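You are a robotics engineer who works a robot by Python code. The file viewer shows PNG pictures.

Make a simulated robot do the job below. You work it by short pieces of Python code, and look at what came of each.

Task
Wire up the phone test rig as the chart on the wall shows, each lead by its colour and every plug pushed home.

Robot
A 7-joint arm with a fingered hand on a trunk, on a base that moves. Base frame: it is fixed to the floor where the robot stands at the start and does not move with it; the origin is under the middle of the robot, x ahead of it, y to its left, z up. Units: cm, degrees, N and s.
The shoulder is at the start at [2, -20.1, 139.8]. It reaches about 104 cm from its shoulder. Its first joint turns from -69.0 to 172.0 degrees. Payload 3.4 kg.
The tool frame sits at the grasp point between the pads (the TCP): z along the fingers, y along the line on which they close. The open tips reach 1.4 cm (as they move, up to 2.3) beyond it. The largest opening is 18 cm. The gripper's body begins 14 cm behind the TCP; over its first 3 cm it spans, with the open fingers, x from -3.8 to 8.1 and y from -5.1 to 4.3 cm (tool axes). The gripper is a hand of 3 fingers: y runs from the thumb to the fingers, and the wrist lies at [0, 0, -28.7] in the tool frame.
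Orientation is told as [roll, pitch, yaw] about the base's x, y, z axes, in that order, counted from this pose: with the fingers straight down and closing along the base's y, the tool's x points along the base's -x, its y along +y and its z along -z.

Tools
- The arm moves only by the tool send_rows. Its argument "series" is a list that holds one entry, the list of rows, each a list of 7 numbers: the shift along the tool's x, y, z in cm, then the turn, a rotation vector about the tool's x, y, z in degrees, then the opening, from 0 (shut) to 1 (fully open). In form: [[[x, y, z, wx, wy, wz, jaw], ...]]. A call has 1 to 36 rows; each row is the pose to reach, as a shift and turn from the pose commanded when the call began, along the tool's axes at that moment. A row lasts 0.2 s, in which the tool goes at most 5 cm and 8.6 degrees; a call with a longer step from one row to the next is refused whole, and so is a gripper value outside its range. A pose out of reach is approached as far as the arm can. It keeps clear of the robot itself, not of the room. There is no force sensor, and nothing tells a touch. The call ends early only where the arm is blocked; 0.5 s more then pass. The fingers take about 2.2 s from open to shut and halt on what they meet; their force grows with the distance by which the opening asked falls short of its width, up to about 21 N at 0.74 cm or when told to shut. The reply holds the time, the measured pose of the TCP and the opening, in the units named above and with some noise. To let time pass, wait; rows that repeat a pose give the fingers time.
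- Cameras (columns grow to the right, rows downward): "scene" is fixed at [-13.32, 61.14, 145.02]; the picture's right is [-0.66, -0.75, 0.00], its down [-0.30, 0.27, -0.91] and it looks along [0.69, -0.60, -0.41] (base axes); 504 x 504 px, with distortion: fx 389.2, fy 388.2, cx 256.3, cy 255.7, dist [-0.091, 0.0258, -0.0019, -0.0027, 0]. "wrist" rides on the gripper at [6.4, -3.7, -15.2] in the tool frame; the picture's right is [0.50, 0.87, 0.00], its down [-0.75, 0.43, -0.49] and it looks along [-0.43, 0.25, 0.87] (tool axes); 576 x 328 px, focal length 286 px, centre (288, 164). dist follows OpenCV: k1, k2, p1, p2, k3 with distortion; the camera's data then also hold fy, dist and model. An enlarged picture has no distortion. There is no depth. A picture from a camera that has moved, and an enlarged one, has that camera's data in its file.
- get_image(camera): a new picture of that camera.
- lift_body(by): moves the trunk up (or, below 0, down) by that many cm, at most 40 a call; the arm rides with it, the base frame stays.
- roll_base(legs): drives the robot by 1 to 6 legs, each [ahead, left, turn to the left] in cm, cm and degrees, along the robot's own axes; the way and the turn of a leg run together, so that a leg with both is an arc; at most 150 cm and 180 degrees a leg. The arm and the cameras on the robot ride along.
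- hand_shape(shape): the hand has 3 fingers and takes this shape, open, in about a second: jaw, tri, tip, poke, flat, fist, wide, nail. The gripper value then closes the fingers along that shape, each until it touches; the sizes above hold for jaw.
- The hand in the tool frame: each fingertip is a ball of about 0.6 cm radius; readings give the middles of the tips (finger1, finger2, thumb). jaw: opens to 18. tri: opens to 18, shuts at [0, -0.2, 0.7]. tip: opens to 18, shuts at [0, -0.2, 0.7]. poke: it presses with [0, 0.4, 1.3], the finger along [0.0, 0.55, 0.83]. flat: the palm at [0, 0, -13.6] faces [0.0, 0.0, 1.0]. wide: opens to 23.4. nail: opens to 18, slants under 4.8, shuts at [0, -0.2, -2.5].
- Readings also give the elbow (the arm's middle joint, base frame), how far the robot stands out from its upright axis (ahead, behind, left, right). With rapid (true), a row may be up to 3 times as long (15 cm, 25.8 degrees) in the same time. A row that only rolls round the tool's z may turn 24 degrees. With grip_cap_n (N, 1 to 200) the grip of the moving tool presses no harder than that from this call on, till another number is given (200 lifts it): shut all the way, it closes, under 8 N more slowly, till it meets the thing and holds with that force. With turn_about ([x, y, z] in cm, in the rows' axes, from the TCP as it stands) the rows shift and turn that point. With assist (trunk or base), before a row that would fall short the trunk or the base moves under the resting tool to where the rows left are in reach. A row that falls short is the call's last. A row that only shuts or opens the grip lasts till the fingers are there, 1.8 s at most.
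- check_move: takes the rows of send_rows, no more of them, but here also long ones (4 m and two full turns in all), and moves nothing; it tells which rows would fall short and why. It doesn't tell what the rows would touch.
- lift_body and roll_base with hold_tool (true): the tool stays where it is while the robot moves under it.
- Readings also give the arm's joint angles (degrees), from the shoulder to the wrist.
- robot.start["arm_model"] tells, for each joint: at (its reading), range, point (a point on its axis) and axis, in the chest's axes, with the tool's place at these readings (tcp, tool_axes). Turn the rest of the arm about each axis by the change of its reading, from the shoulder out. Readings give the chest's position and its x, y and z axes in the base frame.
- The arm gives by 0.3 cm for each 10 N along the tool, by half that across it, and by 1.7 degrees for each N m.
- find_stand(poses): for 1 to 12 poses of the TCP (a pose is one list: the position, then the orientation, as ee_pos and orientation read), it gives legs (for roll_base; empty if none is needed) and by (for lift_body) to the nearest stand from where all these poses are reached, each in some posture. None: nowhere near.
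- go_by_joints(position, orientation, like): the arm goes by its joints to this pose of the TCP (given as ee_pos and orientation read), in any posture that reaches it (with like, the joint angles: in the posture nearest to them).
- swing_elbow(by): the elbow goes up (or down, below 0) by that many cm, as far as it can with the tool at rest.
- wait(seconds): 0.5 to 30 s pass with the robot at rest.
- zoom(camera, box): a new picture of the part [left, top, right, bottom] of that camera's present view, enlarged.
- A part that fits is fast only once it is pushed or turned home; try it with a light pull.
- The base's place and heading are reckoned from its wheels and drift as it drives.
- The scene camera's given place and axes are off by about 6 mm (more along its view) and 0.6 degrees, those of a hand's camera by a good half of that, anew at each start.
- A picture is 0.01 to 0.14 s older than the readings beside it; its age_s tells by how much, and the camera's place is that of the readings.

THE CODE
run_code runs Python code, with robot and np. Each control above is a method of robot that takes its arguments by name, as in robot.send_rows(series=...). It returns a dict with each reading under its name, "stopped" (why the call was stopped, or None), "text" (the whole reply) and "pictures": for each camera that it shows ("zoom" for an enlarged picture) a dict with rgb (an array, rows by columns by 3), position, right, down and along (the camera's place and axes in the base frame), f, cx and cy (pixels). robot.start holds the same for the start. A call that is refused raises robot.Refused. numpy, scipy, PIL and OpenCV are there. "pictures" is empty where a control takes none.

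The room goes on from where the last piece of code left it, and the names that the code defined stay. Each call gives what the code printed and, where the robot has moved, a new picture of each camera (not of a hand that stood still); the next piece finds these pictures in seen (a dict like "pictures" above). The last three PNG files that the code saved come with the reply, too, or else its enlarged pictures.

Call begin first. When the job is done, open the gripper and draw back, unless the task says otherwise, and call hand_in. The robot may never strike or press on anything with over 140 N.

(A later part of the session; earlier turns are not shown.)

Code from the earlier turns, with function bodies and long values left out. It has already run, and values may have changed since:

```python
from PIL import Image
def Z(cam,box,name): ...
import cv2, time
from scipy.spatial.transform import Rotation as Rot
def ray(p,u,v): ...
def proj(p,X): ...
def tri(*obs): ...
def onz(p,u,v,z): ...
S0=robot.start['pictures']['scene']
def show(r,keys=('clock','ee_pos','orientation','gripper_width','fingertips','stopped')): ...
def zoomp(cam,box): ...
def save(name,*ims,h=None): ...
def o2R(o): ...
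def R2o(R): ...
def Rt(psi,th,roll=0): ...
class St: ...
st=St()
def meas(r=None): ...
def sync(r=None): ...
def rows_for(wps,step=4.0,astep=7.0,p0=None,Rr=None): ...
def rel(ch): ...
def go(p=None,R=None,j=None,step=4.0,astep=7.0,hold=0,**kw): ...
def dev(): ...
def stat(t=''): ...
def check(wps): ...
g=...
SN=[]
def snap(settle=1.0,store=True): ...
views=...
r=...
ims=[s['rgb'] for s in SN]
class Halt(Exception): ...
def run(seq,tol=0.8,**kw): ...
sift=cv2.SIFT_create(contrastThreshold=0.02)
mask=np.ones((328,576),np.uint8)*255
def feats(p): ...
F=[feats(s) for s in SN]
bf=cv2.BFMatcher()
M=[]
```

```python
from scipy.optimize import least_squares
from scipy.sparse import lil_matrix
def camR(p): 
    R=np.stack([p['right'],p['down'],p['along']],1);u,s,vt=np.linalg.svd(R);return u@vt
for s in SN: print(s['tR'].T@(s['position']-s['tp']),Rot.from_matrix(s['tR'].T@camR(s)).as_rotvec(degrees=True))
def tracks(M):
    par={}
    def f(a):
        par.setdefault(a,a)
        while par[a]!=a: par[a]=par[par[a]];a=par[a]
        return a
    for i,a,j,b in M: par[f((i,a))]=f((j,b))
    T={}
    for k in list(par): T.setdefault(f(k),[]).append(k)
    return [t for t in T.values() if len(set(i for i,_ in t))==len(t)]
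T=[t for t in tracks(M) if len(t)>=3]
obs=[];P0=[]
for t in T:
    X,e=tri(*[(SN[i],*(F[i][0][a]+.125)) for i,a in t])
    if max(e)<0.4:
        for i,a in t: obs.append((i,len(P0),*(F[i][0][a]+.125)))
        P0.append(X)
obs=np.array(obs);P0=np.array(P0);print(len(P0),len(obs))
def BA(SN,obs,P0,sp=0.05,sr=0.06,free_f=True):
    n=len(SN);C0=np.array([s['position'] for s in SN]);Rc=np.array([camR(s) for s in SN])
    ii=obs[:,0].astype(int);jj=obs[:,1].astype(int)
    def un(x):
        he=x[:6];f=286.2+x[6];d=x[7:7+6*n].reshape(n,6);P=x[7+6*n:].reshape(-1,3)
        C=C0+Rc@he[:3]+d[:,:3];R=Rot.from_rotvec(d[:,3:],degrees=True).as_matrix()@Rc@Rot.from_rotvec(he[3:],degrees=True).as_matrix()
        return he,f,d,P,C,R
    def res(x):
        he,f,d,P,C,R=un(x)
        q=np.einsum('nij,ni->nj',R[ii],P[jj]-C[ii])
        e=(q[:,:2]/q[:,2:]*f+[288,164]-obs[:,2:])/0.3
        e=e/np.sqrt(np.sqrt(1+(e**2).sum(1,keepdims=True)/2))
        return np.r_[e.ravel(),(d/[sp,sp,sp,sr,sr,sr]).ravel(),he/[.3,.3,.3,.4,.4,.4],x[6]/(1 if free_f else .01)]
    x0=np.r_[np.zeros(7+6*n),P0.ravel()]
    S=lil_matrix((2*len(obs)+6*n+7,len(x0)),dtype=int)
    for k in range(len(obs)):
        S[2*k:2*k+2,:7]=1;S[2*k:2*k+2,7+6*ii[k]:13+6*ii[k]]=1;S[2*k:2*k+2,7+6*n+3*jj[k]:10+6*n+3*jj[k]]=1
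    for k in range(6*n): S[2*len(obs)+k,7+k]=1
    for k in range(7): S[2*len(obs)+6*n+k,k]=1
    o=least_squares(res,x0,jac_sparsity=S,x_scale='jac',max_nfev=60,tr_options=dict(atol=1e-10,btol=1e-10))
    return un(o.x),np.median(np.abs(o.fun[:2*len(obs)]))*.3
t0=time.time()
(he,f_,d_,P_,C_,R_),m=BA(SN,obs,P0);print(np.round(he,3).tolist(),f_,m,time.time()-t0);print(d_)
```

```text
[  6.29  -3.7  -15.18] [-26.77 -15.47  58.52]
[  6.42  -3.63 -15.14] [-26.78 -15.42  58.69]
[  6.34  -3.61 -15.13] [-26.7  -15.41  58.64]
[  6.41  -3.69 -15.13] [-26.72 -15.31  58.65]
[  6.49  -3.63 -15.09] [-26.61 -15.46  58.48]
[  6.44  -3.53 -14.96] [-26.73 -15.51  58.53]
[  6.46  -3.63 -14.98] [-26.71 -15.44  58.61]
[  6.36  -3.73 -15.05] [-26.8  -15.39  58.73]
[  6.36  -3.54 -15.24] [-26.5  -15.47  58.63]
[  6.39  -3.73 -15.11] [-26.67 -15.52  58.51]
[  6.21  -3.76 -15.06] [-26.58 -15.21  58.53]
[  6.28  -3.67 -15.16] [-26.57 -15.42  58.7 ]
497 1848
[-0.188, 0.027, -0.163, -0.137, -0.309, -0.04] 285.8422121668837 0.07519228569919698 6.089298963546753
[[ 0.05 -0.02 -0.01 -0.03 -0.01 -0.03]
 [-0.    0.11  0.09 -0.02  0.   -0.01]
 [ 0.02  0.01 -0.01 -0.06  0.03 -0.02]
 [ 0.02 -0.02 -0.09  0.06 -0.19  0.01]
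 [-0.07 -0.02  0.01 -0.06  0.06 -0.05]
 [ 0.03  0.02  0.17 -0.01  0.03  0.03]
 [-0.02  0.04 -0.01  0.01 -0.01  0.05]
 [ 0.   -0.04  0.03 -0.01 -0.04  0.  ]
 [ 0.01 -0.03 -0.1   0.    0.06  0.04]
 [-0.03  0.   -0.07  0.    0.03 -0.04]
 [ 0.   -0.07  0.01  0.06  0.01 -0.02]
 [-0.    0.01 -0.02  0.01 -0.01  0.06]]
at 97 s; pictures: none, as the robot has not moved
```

```python
AM=robot.start['arm_model'];q0=np.array(AM['at']);AX=np.array(AM['axis']);AX/=np.linalg.norm(AX,axis=1)[:,None];PT=np.array(AM['point']);RG=np.array(AM['range'])
TA=np.array(AM['tool_axes']).T
def FK(q,ch=None):
    R=np.eye(3);t=np.zeros(3);pts=[];axs=[]
    for i in range(7):
        pts.append(R@PT[i]+t);axs.append(R@AX[i])
        Ri=Rot.from_rotvec(AX[i]*np.radians(q[i]-q0[i])).as_matrix()
        t=R@(PT[i]-Ri@PT[i])+t;R=R@Ri
    ch=np.array(st.r['chest position']) if ch is None else np.array(ch)
    return R@np.array(AM['tcp'])+t+ch,R@TA,np.array(pts)+ch,np.array(axs)
def IK(p,R,qi,ch=None,n=60):
    q=np.array(qi,float)
    for k in range(n):
        a,B,pts,axs=FK(q,ch)
        e=np.r_[p-a,20*Rot.from_matrix(R@B.T).as_rotvec()]
        if np.linalg.norm(e)<1e-3: break
        J=np.vstack([np.cross(axs,a-pts).T,20*axs.T])
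        dq=np.degrees(J.T@np.linalg.solve(J@J.T+1.0*np.eye(6),e));dq*=min(1,20/np.abs(dq).max())
        q=np.clip(q+dq,RG[:,0],RG[:,1])
    return q,np.linalg.norm(e)
print(FK(st.r['joint angles'])[0],st.r['ee_pos'])
rng=np.random.default_rng(0)
def postures(p,R,ch=None,N=60):
    out=[]
    for k in range(N):
        q,e=IK(np.array(p,float),R,rng.uniform(RG[:,0],RG[:,1]),ch)
        if e<0.05: out.append((min((q-RG[:,0]).min(),(RG[:,1]-q).min()),q,FK(q,ch)[2][3]))
    out.sort(key=lambda a:-a[0]);return out
for p in [[78,-40,89],[60,-10,86],[72,15,89]]:
    print(p)
    for m,q,el in postures(p,Rt(8,45))[:14]: print('  ',round(m),np.round(q),np.round(el))
```

```text
[ 72.48 -31.   103.69] [72.33, -31.5, 102.45]
[78, -40, 89]
   41 [  69.   53. -103.   43.  -37.   22.  -52.] [ 25. -38. 122.]
   40 [ 67.  53. -98.  42. -41.  23. -50.] [ 25. -38. 122.]
   40 [ 66.  53. -95.  42. -44.  24. -49.] [ 25. -38. 121.]
   39 [ 64.  52. -90.  41. -49.  26. -47.] [ 24. -38. 121.]
   38 [  41.   35.    0.   40. -124.   52.  -45.] [ 24. -31. 110.]
   38 [ 61.  52. -83.  40. -56.  28. -45.] [ 24. -37. 120.]
   38 [ 58.  51. -74.  40. -63.  30. -43.] [ 24. -37. 119.]
   37 [ 52.  49. -57.  39. -78.  35. -41.] [ 24. -36. 117.]
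   37 [ 48.  46. -40.  39. -92.  40. -41.] [ 23. -35. 115.]
   28 [ 74.   5.  93.  43. -35. -59. 105.] [ 38. -16. 122.]
   28 [ 73.   5.  91.  44. -34. -60. 106.] [ 37. -16. 121.]
   28 [ 73.   5.  90.  44. -34. -60. 106.] [ 37. -16. 121.]
   28 [ 84.  10. 119.  40. -59. -51.  97.] [ 38. -19. 127.]
   28 [  41.   29.   15.   42. -136.   57.  -49.] [ 25. -29. 109.]
[60, -10, 86]
   30 [  57.   58. -101.  114.    3.  -49.  -92.] [ 20. -40. 119.]
   30 [ 48.  58. -90. 114.   5. -50. -98.] [ 18. -40. 117.]
   30 [ 47.  58. -88. 114.   5. -50. -99.] [ 18. -40. 116.]
   30 [  46.   58.  -87.  114.    5.  -50. -100.] [ 18. -40. 116.]
   30 [  45.   58.  -86.  114.    5.  -51. -101.] [ 18. -40. 116.]
   30 [  43.   57.  -84.  114.    5.  -51. -102.] [ 17. -40. 115.]
   29 [  18.   48.  -51.  115.    8.  -57. -125.] [ 12. -36. 106.]
   29 [  18.   47.  -50.  115.    8.  -57. -125.] [ 12. -36. 106.]
   24 [  74.   56. -123.  113.   -0.  -46.  -78.] [ 23. -40. 124.]
   12 [  28.   52.  -44.  107. -152.   54.   41.] [ 15. -38. 111.]
   12 [  25.   51.  -41.  107. -152.   54.   39.] [ 14. -38. 110.]
   12 [  47.   57.  -70.  108. -152.   50.   57.] [ 19. -40. 117.]
   11 [  61.   58.  -87.  108. -153.   47.   66.] [ 22. -40. 121.]
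   10 [  63.   58.  -89.  108. -154.   47.   67.] [ 22. -40. 122.]
[72, 15, 89]
   38 [  47.   15.  -72.   86.   10.  -67. -116.] [ 30. -16. 107.]
   38 [  46.   15.  -70.   86.    9.  -67. -117.] [ 29. -16. 106.]
   37 [  45.   14.  -69.   86.    8.  -67. -118.] [ 29. -16. 106.]
   37 [  45.   14.  -68.   86.    8.  -67. -119.] [ 29. -16. 106.]
   37 [  45.   14.  -68.   86.    8.  -67. -119.] [ 29. -16. 106.]
   36 [  43.   13.  -65.   85.    6.  -68. -122.] [ 28. -15. 105.]
   25 [  85.   15. -110.   77. -139.   50.   82.] [ 39. -16. 128.]
   24 [  83.   15. -108.   77. -140.   51.   80.] [ 39. -16. 127.]
   23 [  83.   16. -124.   89.   25.  -52.  -75.] [ 38. -17. 126.]
   14 [  67.   19.  -83.   78. -150.   59.   64.] [ 36. -19. 118.]
   9 [  92.   11. -138.   90.   27.  -45.  -61.] [ 39. -14. 131.]
   7 [  24.  -16.  -23.   81.  -18.  -66. -161.] [ 18.   2. 100.]
   6 [  56.   18.  -66.   80. -158.   64.   53.] [ 33. -18. 112.]
   0 [  47.   15.  -53.   81. -164.   66.   43.] [ 30. -17. 108.]
at 97 s; pictures: none, as the robot has not moved
```

```python
go([60,-28,106],j=0.3)
go([56,-22,104],Rt(8,45));stat()
r=robot.swing_elbow(by=-22);print(r['text']);sync(robot.wait(seconds=1.5));stat()
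```

```text
t 100.5 pos [55.93, -21.89, 104.07] dev [-0.07  0.11  0.07] [-0.2  -0.03  0.  ] w 5.36 elb [16.51, -37.53, 151.96] q [-30.7, 132.7, -13.5, 125.2, -17.4, -22.7, -39.0]
clock: 102.8
ee_pos: [55.88, -21.9, 104.05]
orientation: [-45.1, 0.3, 98.1]
gripper_width: 5.36
shape: jaw
fingertips: [[2.78, 1.69, 0.65], [-2.87, 1.65, 0.78], [-0.02, -3.31, 0.7]]
joint angles: [-52.8, 98.8, 29.3, 134.2, 30.1, -44.0, -108.6]
elbow: [8.42, -46.9, 133.31]
out of reach, approached as far as the arm can: row 1
trunk travel left (down, up): [-42.4, 11.9]
robot x, y, heading: [-1.57, 11.07, 0.1]
stands out: [61.1, 27.9, 26.9, 66.4]
chest position: [-0.86, 10.13, 131.34]
chest axes: [[0.9999, 0.0005, -0.0118], [-0.0005, 1.0, 0.0056], [0.0118, -0.0056, 0.9999]]
 t 104.3 pos [55.91, -21.91, 104.07] dev [0. 0. 0.] [0. 0. 0.] w 5.36 elb [8.42, -46.9, 133.31] q [-52.8, 98.8, 29.3, 134.2, 30.0, -44.0, -108.5]
at 104 s; pictures: scene, wrist
```

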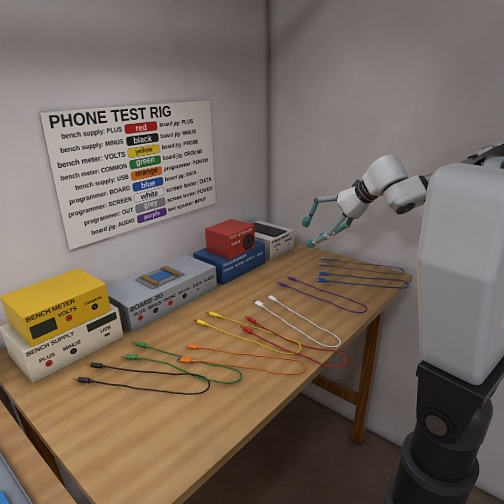

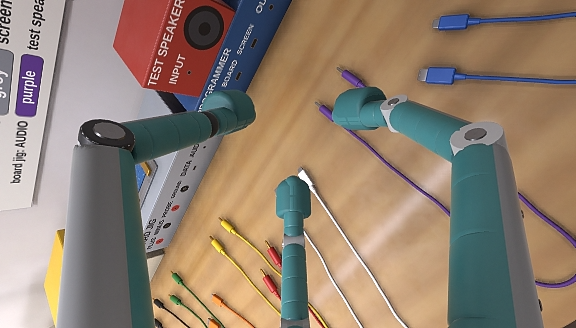

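```python
q,e=IK(st.p,st.R,[45,62,-85,125,10,-45,-95]);print(q,e,FK(q)[2][3])
qa=np.array(st.r['joint angles'])
for s in np.linspace(0,1,6):
    a,B,pts,_=FK(qa+(q-qa)*s);print(a,pts[3],pts[5])
r=robot.go_by_joints(position=list(map(float,st.p)),orientation=list(map(float,R2o(st.R))),like=list(map(float,q)));print(r['text'])
sync(robot.wait(seconds=1.5));stat()
```

```text
[  62.2    84.55  -82.2   134.32   34.26  -49.17 -117.7 ] 3.5592819420289056e-05 [  7.25 -47.18 128.74]
[ 56.21 -21.57 104.93] [  8.62 -46.93 133.81] [ 35.82 -24.13 125.  ]
[ 55.37 -25.74 105.36] [  5.95 -47.38 133.76] [ 34.82 -26.54 125.42]
[ 54.67 -27.61 105.05] [  4.23 -47.62 132.4 ] [ 34.14 -27.85 125.14]
[ 54.56 -27.08 104.4 ] [  3.95 -47.65 130.53] [ 34.11 -27.81 124.56]
[ 55.08 -24.79 103.96] [  5.12 -47.49 129.05] [ 34.76 -26.59 124.18]
[ 55.91 -21.91 104.07] [  7.25 -47.18 128.74] [ 35.79 -24.67 124.38]
clock: 109.2
ee_pos: [55.86, -21.93, 104.08]
orientation: [-45.2, 0.1, 97.8]
gripper_width: 5.36
shape: jaw
fingertips: [[2.78, 1.69, 0.65], [-2.87, 1.65, 0.78], [-0.02, -3.31, 0.7]]
joint angles: [-47.2, 97.7, 27.8, 136.0, 34.3, -46.1, -111.2]
elbow: [7.89, -46.83, 131.6]
trunk travel left (down, up): [-41.8, 12.5]
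robot x, y, heading: [-1.57, 11.07, 0.1]
stands out: [61.0, 27.9, 26.9, 66.5]
chest position: [-0.77, 10.33, 129.45]
chest axes: [[0.9999, 0.0007, -0.0171], [-0.0006, 1.0, 0.0057], [0.0171, -0.0057, 0.9998]]
 t 110.7 pos [55.88, -21.91, 104.11] dev [0. 0. 0.] [0. 0. 0.] w 5.36 elb [7.89, -46.83, 131.6] q [-47.2, 97.7, 27.8, 136.0, 34.3, -46.2, -111.2]
at 111 s; pictures: scene, wrist
```

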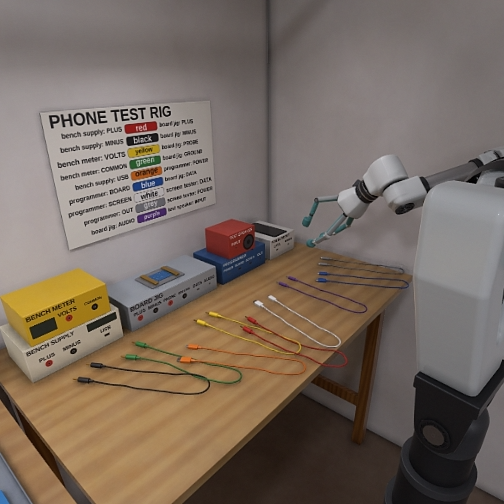

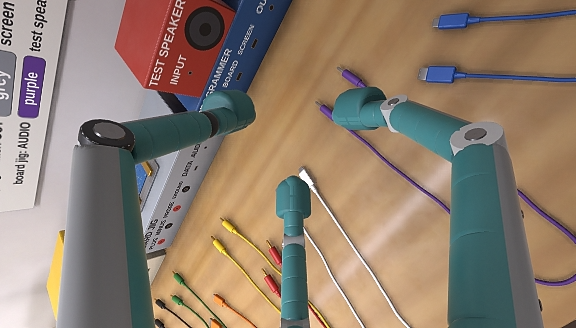

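```python
go([64,-20,97],Rt(8,45));stat()
r=robot.swing_elbow(by=-15);sync(robot.wait(seconds=1.5));stat();print(st.r['chest position'])
q,e=IK(st.p,st.R,[45,55,-70,110,10,-35,-95]);print(q,e,FK(q)[2][3])
```

```text
t 111.9 pos [64.08, -19.95, 97.06] dev [0.08 0.05 0.06] [-0.2  -0.03  0.1 ] w 5.36 elb [19.96, -42.05, 136.79] q [-59.2, 119.3, 23.8, 117.4, 16.2, -31.1, -82.3]
 t 114.4 pos [64.04, -19.95, 96.92] dev [0. 0. 0.] [0. 0. 0.] w 5.36 elb [18.55, -43.4, 134.14] q [-64.3, 115.6, 32.4, 118.6, 21.9, -34.1, -91.4]
[-0.6, 10.25, 128.87]
[  61.3    71.3   -82.69  119.8    32.97  -48.   -119.17] 4.1491070105330395e-05 [ 14.95 -44.51 122.05]
at 114 s; pictures: scene, wrist
```

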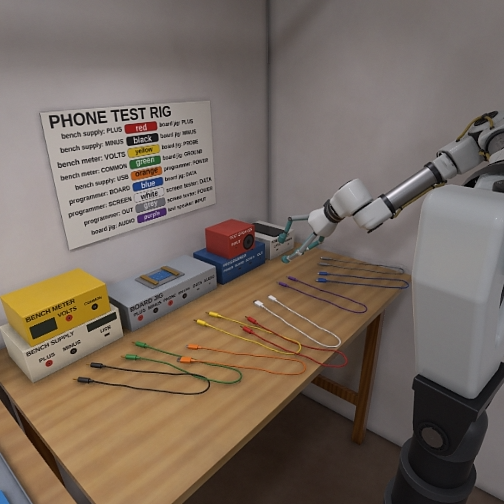

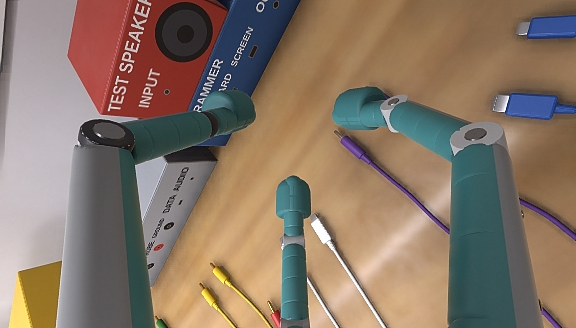

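```python
go([58,-16,106],Rt(8,45));stat()
r=robot.lift_body(by=7);sync(robot.wait(seconds=1.5));stat();print(st.r['chest position'])
tp=np.array([60,2,104.]);q,e=IK(tp,st.R,[45,50,-70,110,10,-50,-95]);print(q,e,FK(q)[2][3])
qa=np.array(st.r['joint angles'])
for s in np.linspace(0,1,6):
    a,B,pts,_=FK(qa+(q-qa)*s);print(a,pts[3],pts[5])
try:
    r=robot.go_by_joints(position=list(map(float,tp)),orientation=list(map(float,R2o(Rt(8,45)))),like=list(map(float,q)));print(r['text'])
except robot.Refused as ex: print(ex)
sync(robot.wait(seconds=1.5));stat()
```

```text
t 115.6 pos [57.91, -16.04, 105.96] dev [-0.09 -0.04 -0.04] [-0.13  0.18 -0.2 ] w 5.36 elb [15.06, -43.51, 139.99] q [-40.7, 115.1, 19.8, 135.7, 30.9, -43.4, -91.7]
 t 118.7 pos [58.08, -16.04, 113.1] dev [0. 0. 0.] [0. 0. 0.] w 5.36 elb [16.7, -37.32, 156.27] q [-30.9, 132.6, -0.3, 132.0, 12.9, -29.0, -63.0]
[-1.03, 10.32, 135.91]
[  55.01   44.79  -78.84  126.68   19.2   -78.51 -105.72] 2.0711550806628662e-06 [ 25.41 -33.94 119.63]
[ 57.93 -15.49 113.49] [ 16.94 -37.18 156.75] [ 37.68 -18.12 133.69]
[ 57.4  -31.24 115.84] [  7.49 -44.12 150.4 ] [ 34.83 -27.34 133.17]
[ 55.18 -36.44 110.85] [  3.36 -47.32 139.6 ] [ 33.37 -29.98 128.38]
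[ 56.09 -30.   104.08] [  6.08 -46.48 128.39] [ 35.29 -25.3  123.31]
[ 58.97 -15.25 101.38] [ 14.51 -41.81 120.87] [ 38.75 -14.6  121.77]
[ 60.   2. 104.] [ 25.41 -33.94 119.63] [ 39.89  -0.8  124.31]
clock: 122.7
ee_pos: [60.12, 1.97, 103.95]
orientation: [-45.0, -0.2, 97.8]
gripper_width: 5.36
shape: jaw
fingertips: [[2.78, 1.69, 0.65], [-2.87, 1.65, 0.78], [-0.02, -3.31, 0.7]]
joint angles: [55.0, 44.0, -78.5, 126.7, 18.8, -79.8, -105.9]
elbow: [25.41, -33.41, 118.97]
trunk travel left (down, up): [-46.3, 7.9]
robot x, y, heading: [-1.57, 11.07, 0.1]
stands out: [65.1, 27.8, 26.9, 52.4]
chest position: [-0.86, 10.4, 135.93]
chest axes: [[1.0, 0.0006, -0.0059], [-0.0006, 1.0, 0.0038], [0.0059, -0.0038, 1.0]]
 t 124.2 pos [60.12, 1.98, 103.99] dev [0. 0. 0.] [0. 0. 0.] w 5.36 elb [25.41, -33.41, 118.97] q [55.0, 44.0, -78.5, 126.8, 18.8, -79.8, -105.9]
at 124 s; pictures: scene, wrist
```

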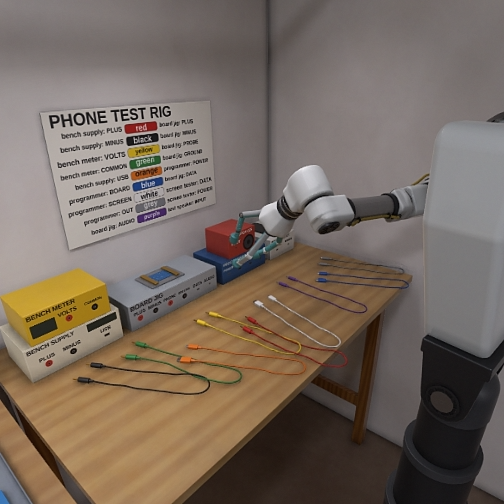

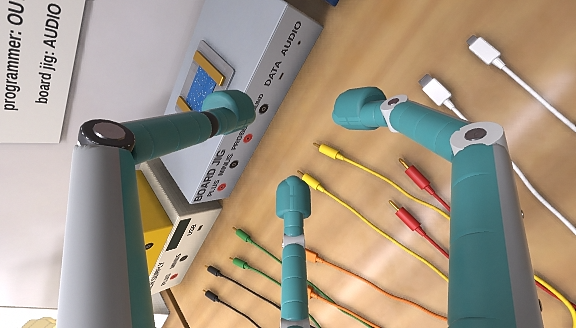

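```python
(he,f_,d_,P_,C_,R_),m=BA(SN,obs,P0,free_f=False);print(np.round(he,3).tolist())
CN=np.array([6.37,-3.68,-15.12]);RN=Rot.from_rotvec([-26.68,-15.42,58.59],degrees=True).as_matrix()
HE=he.copy()
def setpose(p,C,R):
    q=dict(p);q['position']=np.array(C);q['right'],q['down'],q['along']=R[:,0],R[:,1],R[:,2];return q
def cal(p):
    R=camR(p);C=np.array(p['position'])
    if 'tp' in p:
        C=(C+p['tp']+p['tR']@CN)/2;R=Rot.from_matrix(np.array([R,p['tR']@RN])).mean().as_matrix()
    return setpose(p,C+R@HE[:3],R@Rot.from_rotvec(HE[3:],degrees=True).as_matrix())
SB=[setpose(s,C_[i],R_[i]) for i,s in enumerate(SN)]
import matplotlib
```

```text
[-0.186, 0.021, -0.197, -0.146, -0.315, -0.046]
Traceback (most recent call last):
  File "code17", line 13, in <module>
    import matplotlib
ModuleNotFoundError: No module named 'matplotlib'
at 124 s; pictures: none, as the robot has not moved
```

```python
def frame(psi):
    p=np.radians(psi);return np.array([np.cos(p),np.sin(p),0]),np.array([-np.sin(p),np.cos(p),0]),np.array([0,0,1.])
U,V,Zv=frame(8)
lo=P_[(P_@U<72)&(P_[:,2]<88)];print(np.sort(lo[:,2]).round(2))
fr=P_[(P_@U>73)&(P_@U<80)]
for nm,sel in dict(scr=(fr@V<-39),prog=(fr@V>-37)&(fr@V<-14)&(fr[:,2]<91.3),spk=(fr@V>-37)&(fr@V<-14)&(fr[:,2]>91.5),jig=(fr@V>-12)&(fr@V<20)).items():
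    Q=fr[sel]
    if len(Q)<4: continue
    k=np.ones(len(Q),bool)
    for it in range(5):
        c=np.polyfit(Q[k]@V,Q[k]@U,1);e=Q@U-np.polyval(c,Q@V);k=np.abs(e)<max(0.06,2*np.median(np.abs(e)))
    print(nm,len(Q),k.sum(),'yaw',8-np.degrees(np.arctan(c[0])),'u',np.polyval(c,(Q@V).mean()),'v',(Q@V).min(),(Q@V).max(),np.std(e[k]))
def rect(p,O,ex,ey,w,h,s):
    xs,ys=np.meshgrid((np.arange(int(w*s))+.5)/s,(np.arange(int(h*s))+.5)/s)
    X=np.array(O)+xs[...,None]*ex+ys[...,None]*ey
    uv=proj(p,X)-.5
    bad=((X-p['position'])@p['along'])<=0;uv[bad]=-10
    return cv2.remap(p['rgb'],uv[...,0].astype(np.float32),uv[...,1].astype(np.float32),cv2.INTER_CUBIC)
ims=[]
for s in SB:
    q=dict(s);q['rgb']=s['rgb']*(mask[...,None]>0)
    ims.append(rect(q,80*U+25*V+85.3*Zv,-V,-U,85,50,14).astype(float))
A=np.array(ims);A[A.sum(-1)<30]=np.nan
Image.fromarray(np.nan_to_num(np.nanmedian(A,0)).astype(np.uint8)).save('a.png')
```

```text
[83.64 83.67 83.83 83.84 83.85 83.86 83.97 83.98 84.01 84.04 84.06 84.06 84.14 84.14 84.22 84.24 84.25 84.26 84.26 84.26 84.27 84.29 84.29 84.31
 84.33 84.33 84.35 84.38 84.38 84.38 84.4  84.41 84.44 84.44 84.44 84.44 84.45 84.47 84.47 84.49 84.5  84.51 84.51 84.53 84.53 84.54 84.56 84.58
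 84.59 84.61 84.63 84.64 84.65 84.67 84.67 84.69 84.7  84.71 84.74 84.77 84.78 84.79 84.8  84.83 84.84 84.88 84.91 84.93 86.67]
scr 68 49 yaw 8.650032501829859 u 77.59056091363719 v -52.84831154775268 -40.23704499928544 0.03176638849663461
prog 144 105 yaw 8.612176662604904 u 77.34889577754852 v -36.82666035715052 -14.430064994974828 0.03627680395861125
spk 109 78 yaw 8.941578687012017 u 77.39474384486114 v -31.51599103899762 -15.232555696071897 0.028862292892317568
jig 64 48 yaw 8.376350305706163 u 77.1516071021225 v -11.660410925769929 19.197015695775722 0.09095210421353296
code18:25: RuntimeWarning: All-NaN slice encountered
  Image.fromarray(np.nan_to_num(np.nanmedian(A,0)).astype(np.uint8)).save('a.png')
at 124 s; pictures: a.png
```

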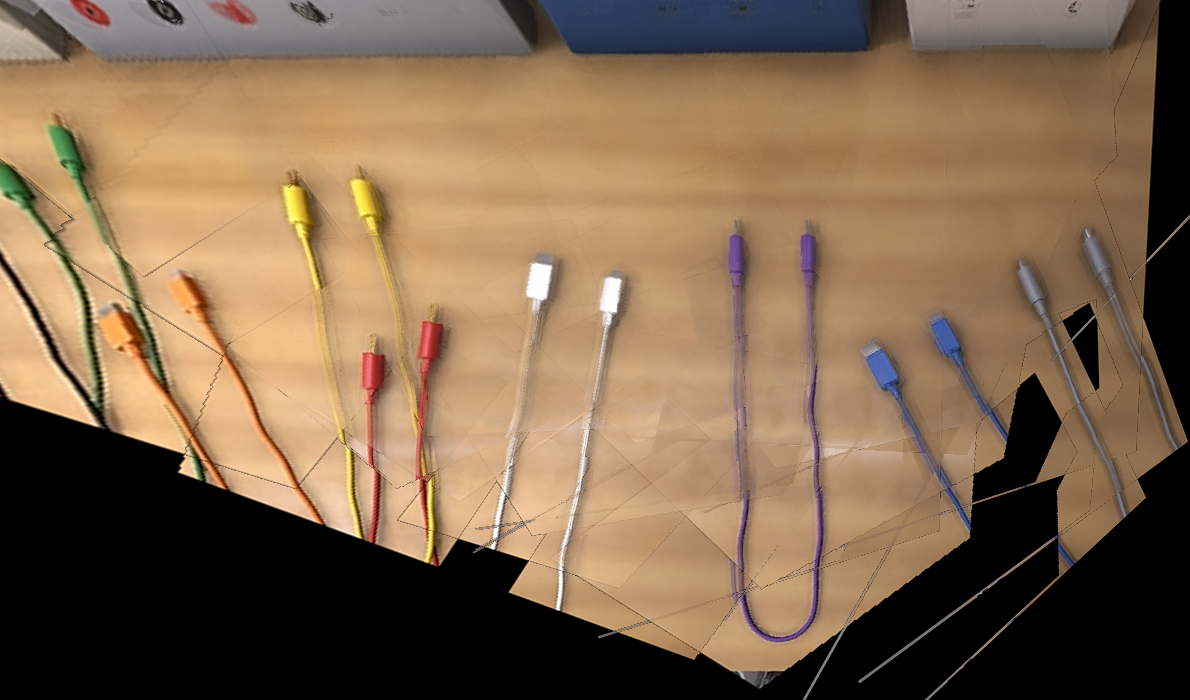

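```python
PSI=8.6;U,V,Zv=frame(PSI)
def W(u,v,z): return u*U+v*V+z*Zv
def uvz(p): return np.array([np.dot(p,U),np.dot(p,V),np.array(p)[...,2]]).T
go(W(66,-22.5,98),Rt(PSI,45),j=0.12);stat()
go(W(68,-22.5,88.5));st.r=robot.wait(seconds=1.5);stat()
z=88.5
base=None
while z>84.9:
    z-=0.25 if z<87.6 else 0.5
    r=go(W(68,-22.5,z),hold=1);d,a=dev();print(round(z,2),d,a,r['fingertips'])
    if d[2]>0.3: break
a=zoomp('scene',[*(proj(S0,st.p)-35),*(proj(S0,st.p)+35)]);b=zoomp('wrist',[190,80,400,230]);save('a.png',a,b)
```

```text
t 125.8 pos [68.39, -12.31, 98.11] dev [-0.23  0.07  0.11] [-0.08 -0.11  0.4 ] w 1.99 elb [20.81, -38.74, 121.35] q [53.0, 55.1, -76.5, 109.5, 24.9, -52.7, -118.3]
 t 128.5 pos [70.41, -12.08, 88.63] dev [-0.19 -0.    0.13] [-0.2  -0.03  0.2 ] w 2.06 elb [21.29, -35.62, 116.72] q [46.8, 48.4, -77.7, 95.5, 17.0, -43.3, -116.1]
88.0 [-0.15 -0.06  0.08] [ 0.02 -0.1   0.3 ] [[1.46, 0.86, 0.76], [-1.51, 0.78, 0.84], [-0.01, -1.67, 0.64]]
87.5 [-0.1   0.08  0.07] [-0.17 -0.23  0.2 ] [[1.46, 0.86, 0.76], [-1.51, 0.78, 0.84], [-0.01, -1.67, 0.64]]
87.25 [-0.03 -0.05  0.01] [-0.17 -0.23  0.2 ] [[1.46, 0.86, 0.76], [-1.51, 0.78, 0.84], [-0.01, -1.67, 0.64]]
87.0 [-0.06  0.14 -0.01] [-0.17 -0.23  0.2 ] [[1.46, 0.86, 0.76], [-1.51, 0.78, 0.84], [-0.01, -1.67, 0.64]]
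86.75 [-0.13  0.14  0.2 ] [-0.17 -0.23  0.2 ] [[1.46, 0.86, 0.76], [-1.51, 0.78, 0.84], [-0.01, -1.67, 0.64]]
86.5 [ 0.01 -0.06  0.13] [-0.17 -0.23  0.2 ] [[1.46, 0.86, 0.76], [-1.51, 0.78, 0.84], [-0.01, -1.67, 0.64]]
86.25 [-0.05  0.03  0.03] [-0.17 -0.23  0.2 ] [[1.46, 0.86, 0.76], [-1.51, 0.78, 0.84], [-0.01, -1.67, 0.64]]
86.0 [-0.22 -0.03  0.03] [-0.17 -0.23  0.2 ] [[1.46, 0.86, 0.76], [-1.51, 0.78, 0.84], [-0.01, -1.67, 0.64]]
85.75 [-0.15 -0.05  0.22] [-0.17 -0.23  0.2 ] [[1.49, 0.8, 0.8], [-1.51, 0.78, 0.84], [-0.01, -1.67, 0.64]]
85.5 [-0.03  0.03  0.23] [-0.07 -0.21  0.2 ] [[1.49, 0.68, 0.71], [-1.49, 0.7, 0.72], [-0.01, -1.67, 0.64]]
85.25 [-0.01  0.02  0.51] [-0.25 -0.34  0.2 ] [[1.49, 0.68, 0.71], [-1.39, 0.66, 0.65], [-0.01, -1.67, 0.64]]
at 136 s; pictures: scene, wrist, a.png
```

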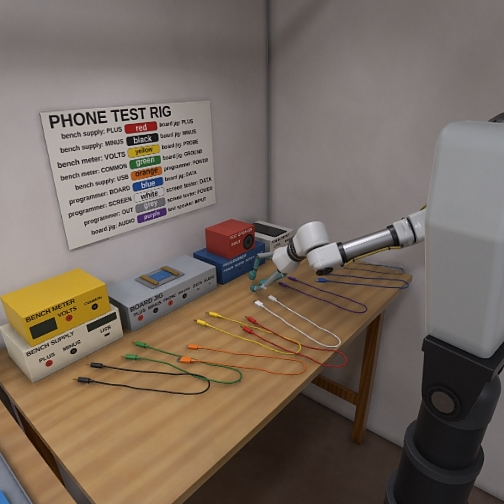

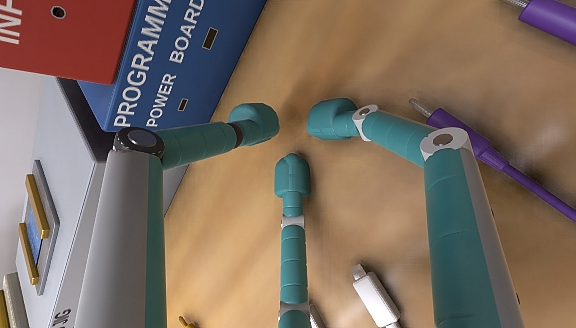

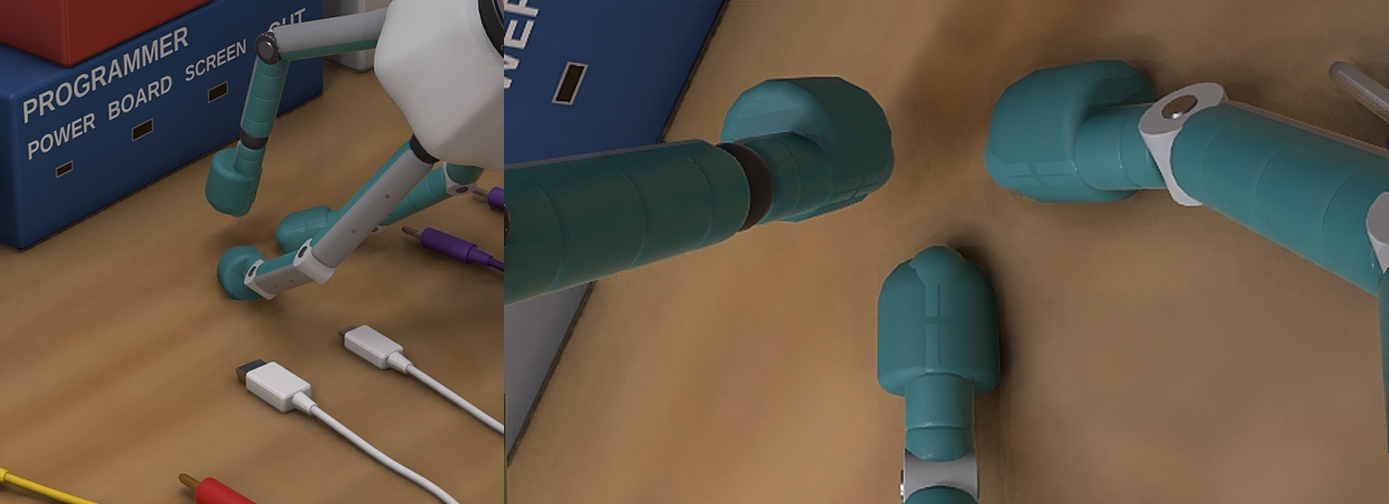

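```python
go(W(66,-22.5,92),j=0.5)
from PIL import ImageDraw
fr=P_[(P_@U>73)&(P_@U<80)];Q=uvz(fr)
for nm,sel in dict(scr=(Q[:,1]<-39),prog=(Q[:,1]>-38)&(Q[:,1]<-14)&(Q[:,2]<91.),spk=(Q[:,1]>-38)&(Q[:,1]<-14)&(Q[:,2]>91.5),jig=(Q[:,1]>-13)&(Q[:,1]<20)).items(): print(nm,np.median(Q[sel,0]))
def front(p,v0,z0,w,h,s,u):
    return rect(p,W(u,v0,z0),-V,-Zv,w,h,s)
def grid(im,x0,y0,s,stepx=1,sx=-1,sy=-1,col=(0,255,255),lab=1):
    I=Image.fromarray(im);D=ImageDraw.Draw(I);H,Wd=im.shape[:2]
    for k in range(int(np.floor(min(x0,x0+sx*Wd/s))),int(max(x0,x0+sx*Wd/s))+1):
        x=(k-x0)*s*sx;D.line([(x,0),(x,5)],fill=col)
        if k%lab==0:D.text((x+1,5),str(k),fill=col)
    for k in range(int(np.floor(min(y0,y0+sy*H/s))),int(max(y0,y0+sy*H/s))+1):
        y=(k-y0)*s*sy;D.line([(0,y),(6,y)],fill=col)
        if k%lab==0:D.text((7,y-5),str(k),fill=col)
    return np.array(I)
rowsI=[grid(front(SB[i],-5,97,52,14,25,77.1),-5,97,25) for i in (1,3,9,11)]
Image.fromarray(np.vstack(rowsI)).save('a.png')
```

```text
scr 77.1255484505482
prog 77.11432243967866
spk 77.14192731175943
jig 77.11895075162656
at 137 s; pictures: scene, wrist, a.png
```

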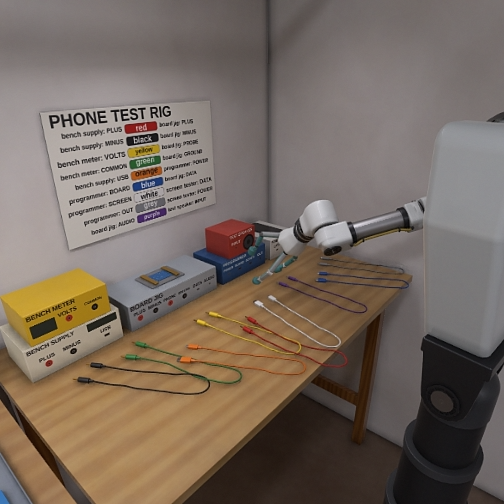

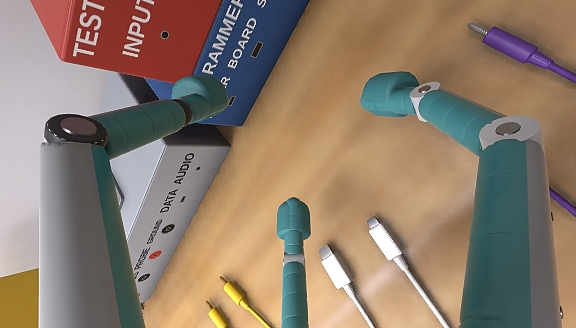

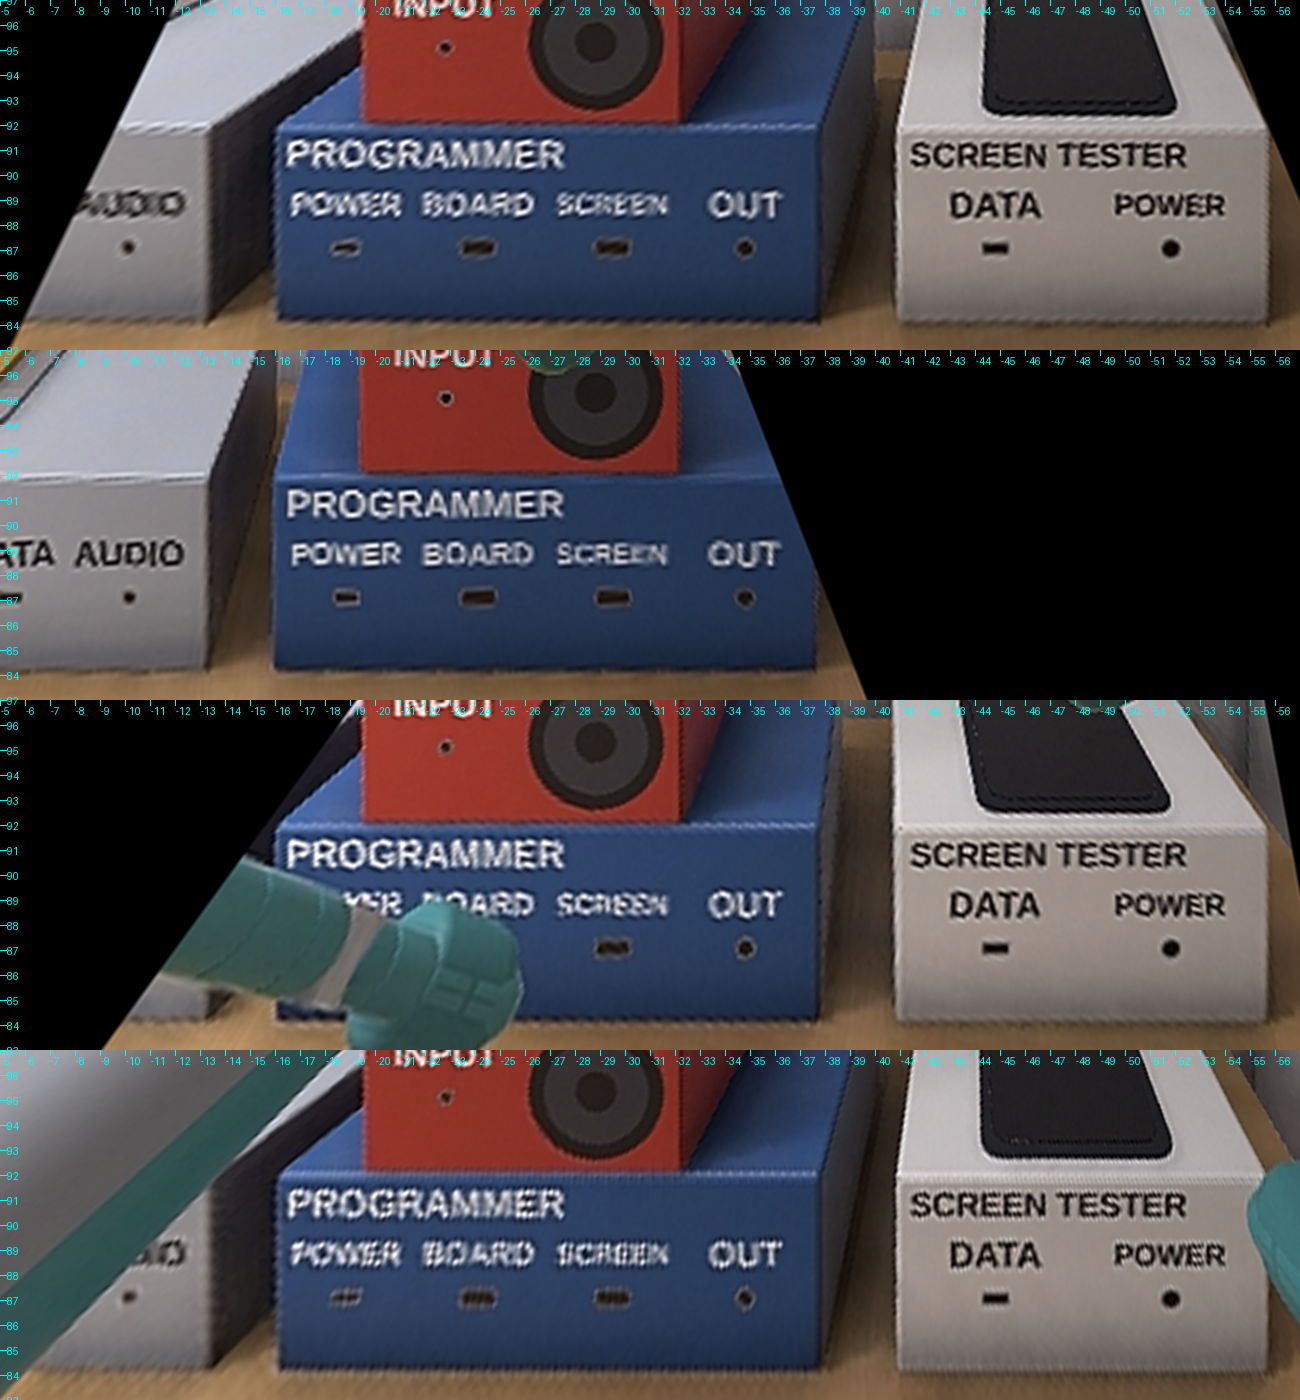

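```python
ZT=84.1;UF=77.12
def hires(c,nx=2,ny=3,k=6,settle=1.0,base=None):
    # stitched enlarged wrist picture centred on pixel c
    if base is None: base=snap(settle,store=False)
    w=576/k;h=328/k
    x0=float(np.clip(c[0]-nx*w/2,0,576-nx*w));y0=float(np.clip(c[1]-ny*h/2,0,328-ny*h))
    T=[[zoomp('wrist',[x0+i*w,y0+j*h,min(576,x0+(i+1)*w),min(328,y0+(j+1)*h)]) for i in range(nx)] for j in range(ny)]
    p=dict(base);p['rgb']=np.vstack([np.hstack([t['rgb'] for t in row]) for row in T])
    t=T[0][0];p['f'],p['cx'],p['cy']=t['f'],t['cx'],t['cy'];p['T']=[(t['f'],t['cx'],t['cy'],*t['position']) for row in T for t in row]
    return cal(p)
def look(X,nx=2,ny=3,k=6,settle=1.0):
    b=snap(settle,store=False);return hires(proj(cal(b),X),nx,ny,k,base=b)
go(W(60,-29,89.5),Rt(PSI,25),j=0.55)
L1=look(W(61.3,-27.6,84.6),2,2);print(np.array(L1['T']),L1['position'])
go(W(59,-17,90),Rt(PSI,25))
L2=look(W(59.3,-16,84.6),2,3)
def top(p,u0,v0,w,h,s,z):
    return grid(rect(p,W(u0,v0,z),-V,-U,w,h,s),v0,u0,s)
save('a.png',L1);save('b.png',L2)
save('c.png',top(L1,66,-25,5,8,100,84.6),top(L2,64,-11,10,8,100,84.5))
```

```text
[[1717.1   543.6   498.2    61.62  -26.38  104.91]
 [1717.1   -32.4   498.2    61.62  -26.38  104.91]
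 [1716.1   543.4   170.3    61.62  -26.38  104.91]
 [1716.1   -32.2   170.3    61.62  -26.38  104.91]] [ 61.7  -26.39 105.14]
at 142 s; pictures: scene, wrist, a.png, b.png, c.png
```

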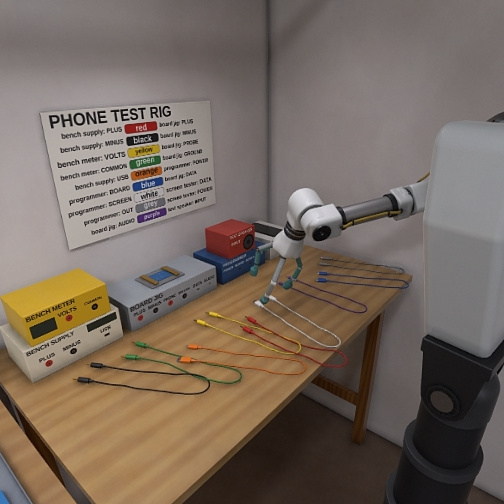

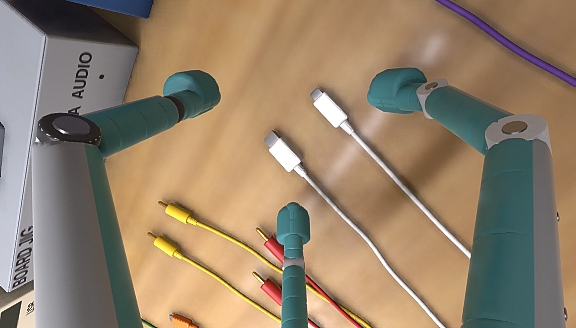

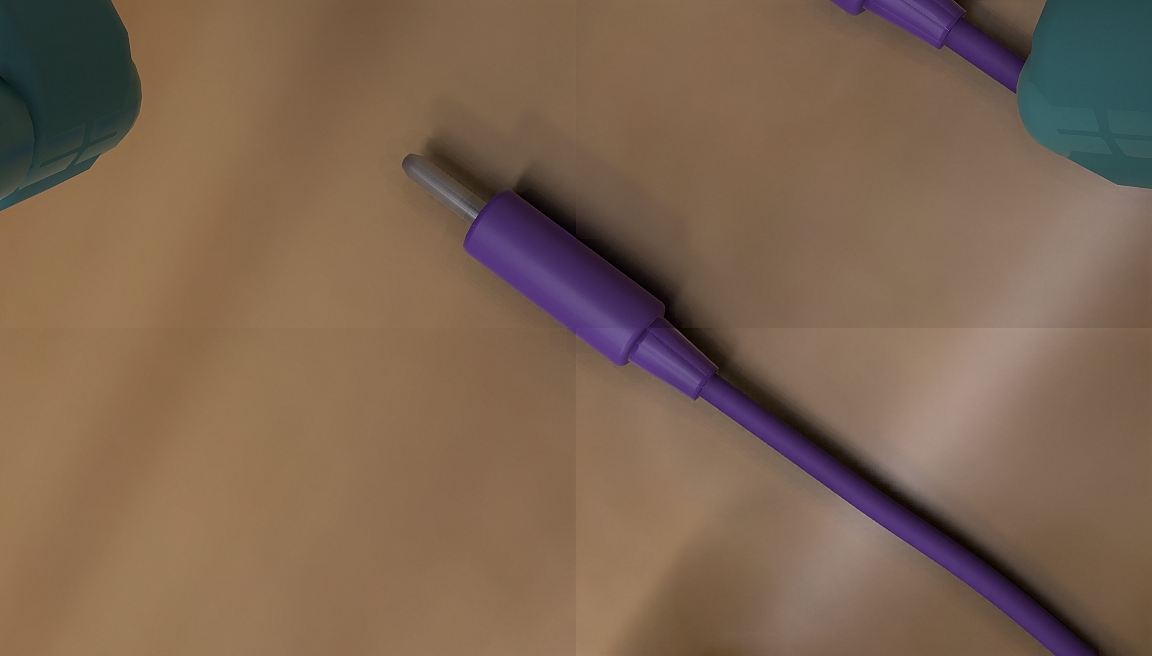

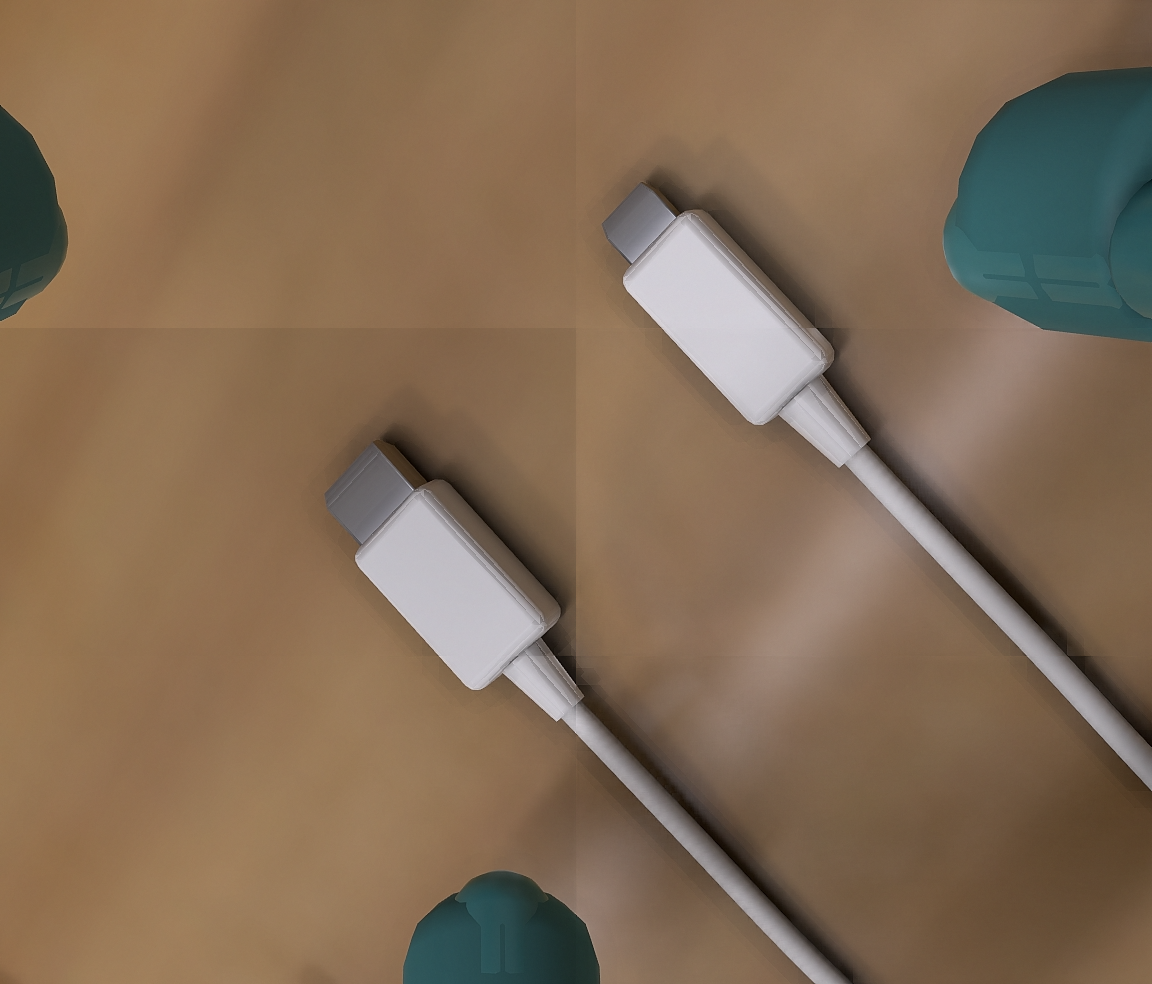

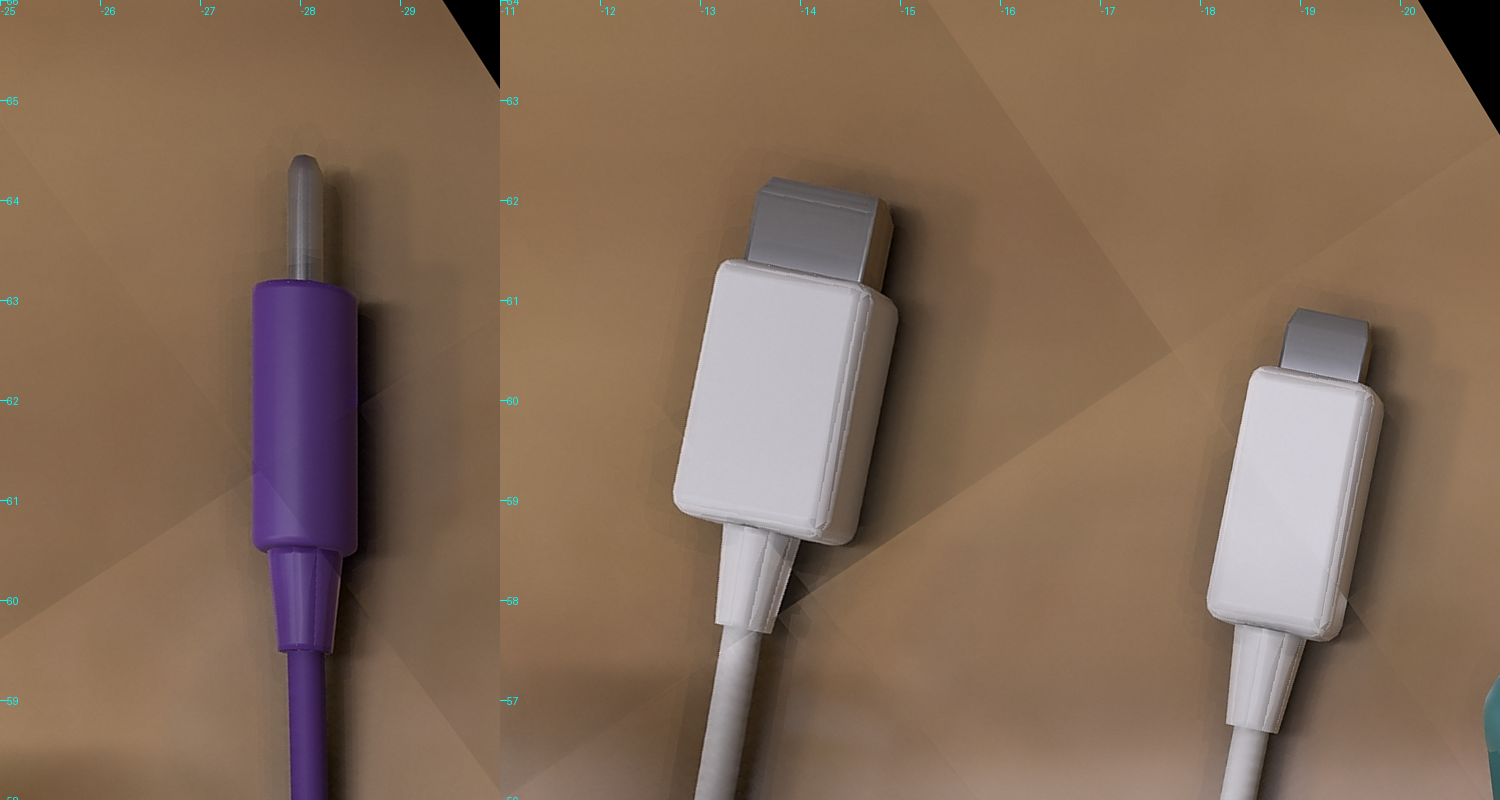

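```python
RB=0.63
def w2j(w): return max(0,w/18.0)
def rho2j(rho): return w2j(2*rho-1.2)
def tcp_for(pinch,R,rho): return np.array(pinch)-R@np.array([0,0.5*rho,0.71])
def tips(r=None):
    r=r or st.r;p,R=meas(r);return uvz(np.array(r['fingertips'])@R.T+p)
def pair(name='a.png',X=None,sw=30,k=4):
    X=st.p if X is None else X
    c=proj(S0,X)+SOFF;a=zoomp('scene',[*(c-sw),*(c+sw)]);b=look(X,1,2,k,settle=0);save(name,a,b,h=656);return a,b
SOFF=np.array([0,0.])
def settle(t=1.0): st.r=robot.wait(seconds=t)
def fix(n=1,t=0.6):
    # remove the steady offset between the asked and the measured pose
    ds=[];As=[]
    for i in range(n):
        settle(t);d,a=dev();ds.append(d);As.append(a)
    return np.mean(ds,0),np.mean(As,0)
TH=55;Rg=Rt(PSI+0.7,TH)
pin=W(63.15-1.95,-28.06,ZT+RB)
go(tcp_for(pin,Rg,1.3)+[0,0,4],Rg,j=rho2j(1.65));settle(1.5);stat()
go(tcp_for(pin,Rg,1.3)+[0,0,1.3],step=1);settle();stat();print(tips())
a,b=pair()
```

```text
t 145.3 pos [64.39, -18.63, 89.82] dev [-0.11 -0.    0.15] [-0.31  0.05  0.1 ] w 2.11 elb [12.87, -41.23, 118.44] q [32.2, 61.1, -71.2, 101.5, -9.3, -31.2, -97.6]
 t 147.5 pos [64.36, -18.86, 86.97] dev [-0.14 -0.23  0.  ] [-0.31  0.05  0.1 ] w 2.08 elb [12.68, -40.45, 116.45] q [29.4, 58.7, -69.7, 97.0, -13.4, -28.8, -95.5]
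[[ 61.04 -29.76  85.89]
 [ 60.92 -26.87  85.97]
 [ 62.37 -28.15  88.02]]
at 147 s; pictures: scene, wrist, a.png
```

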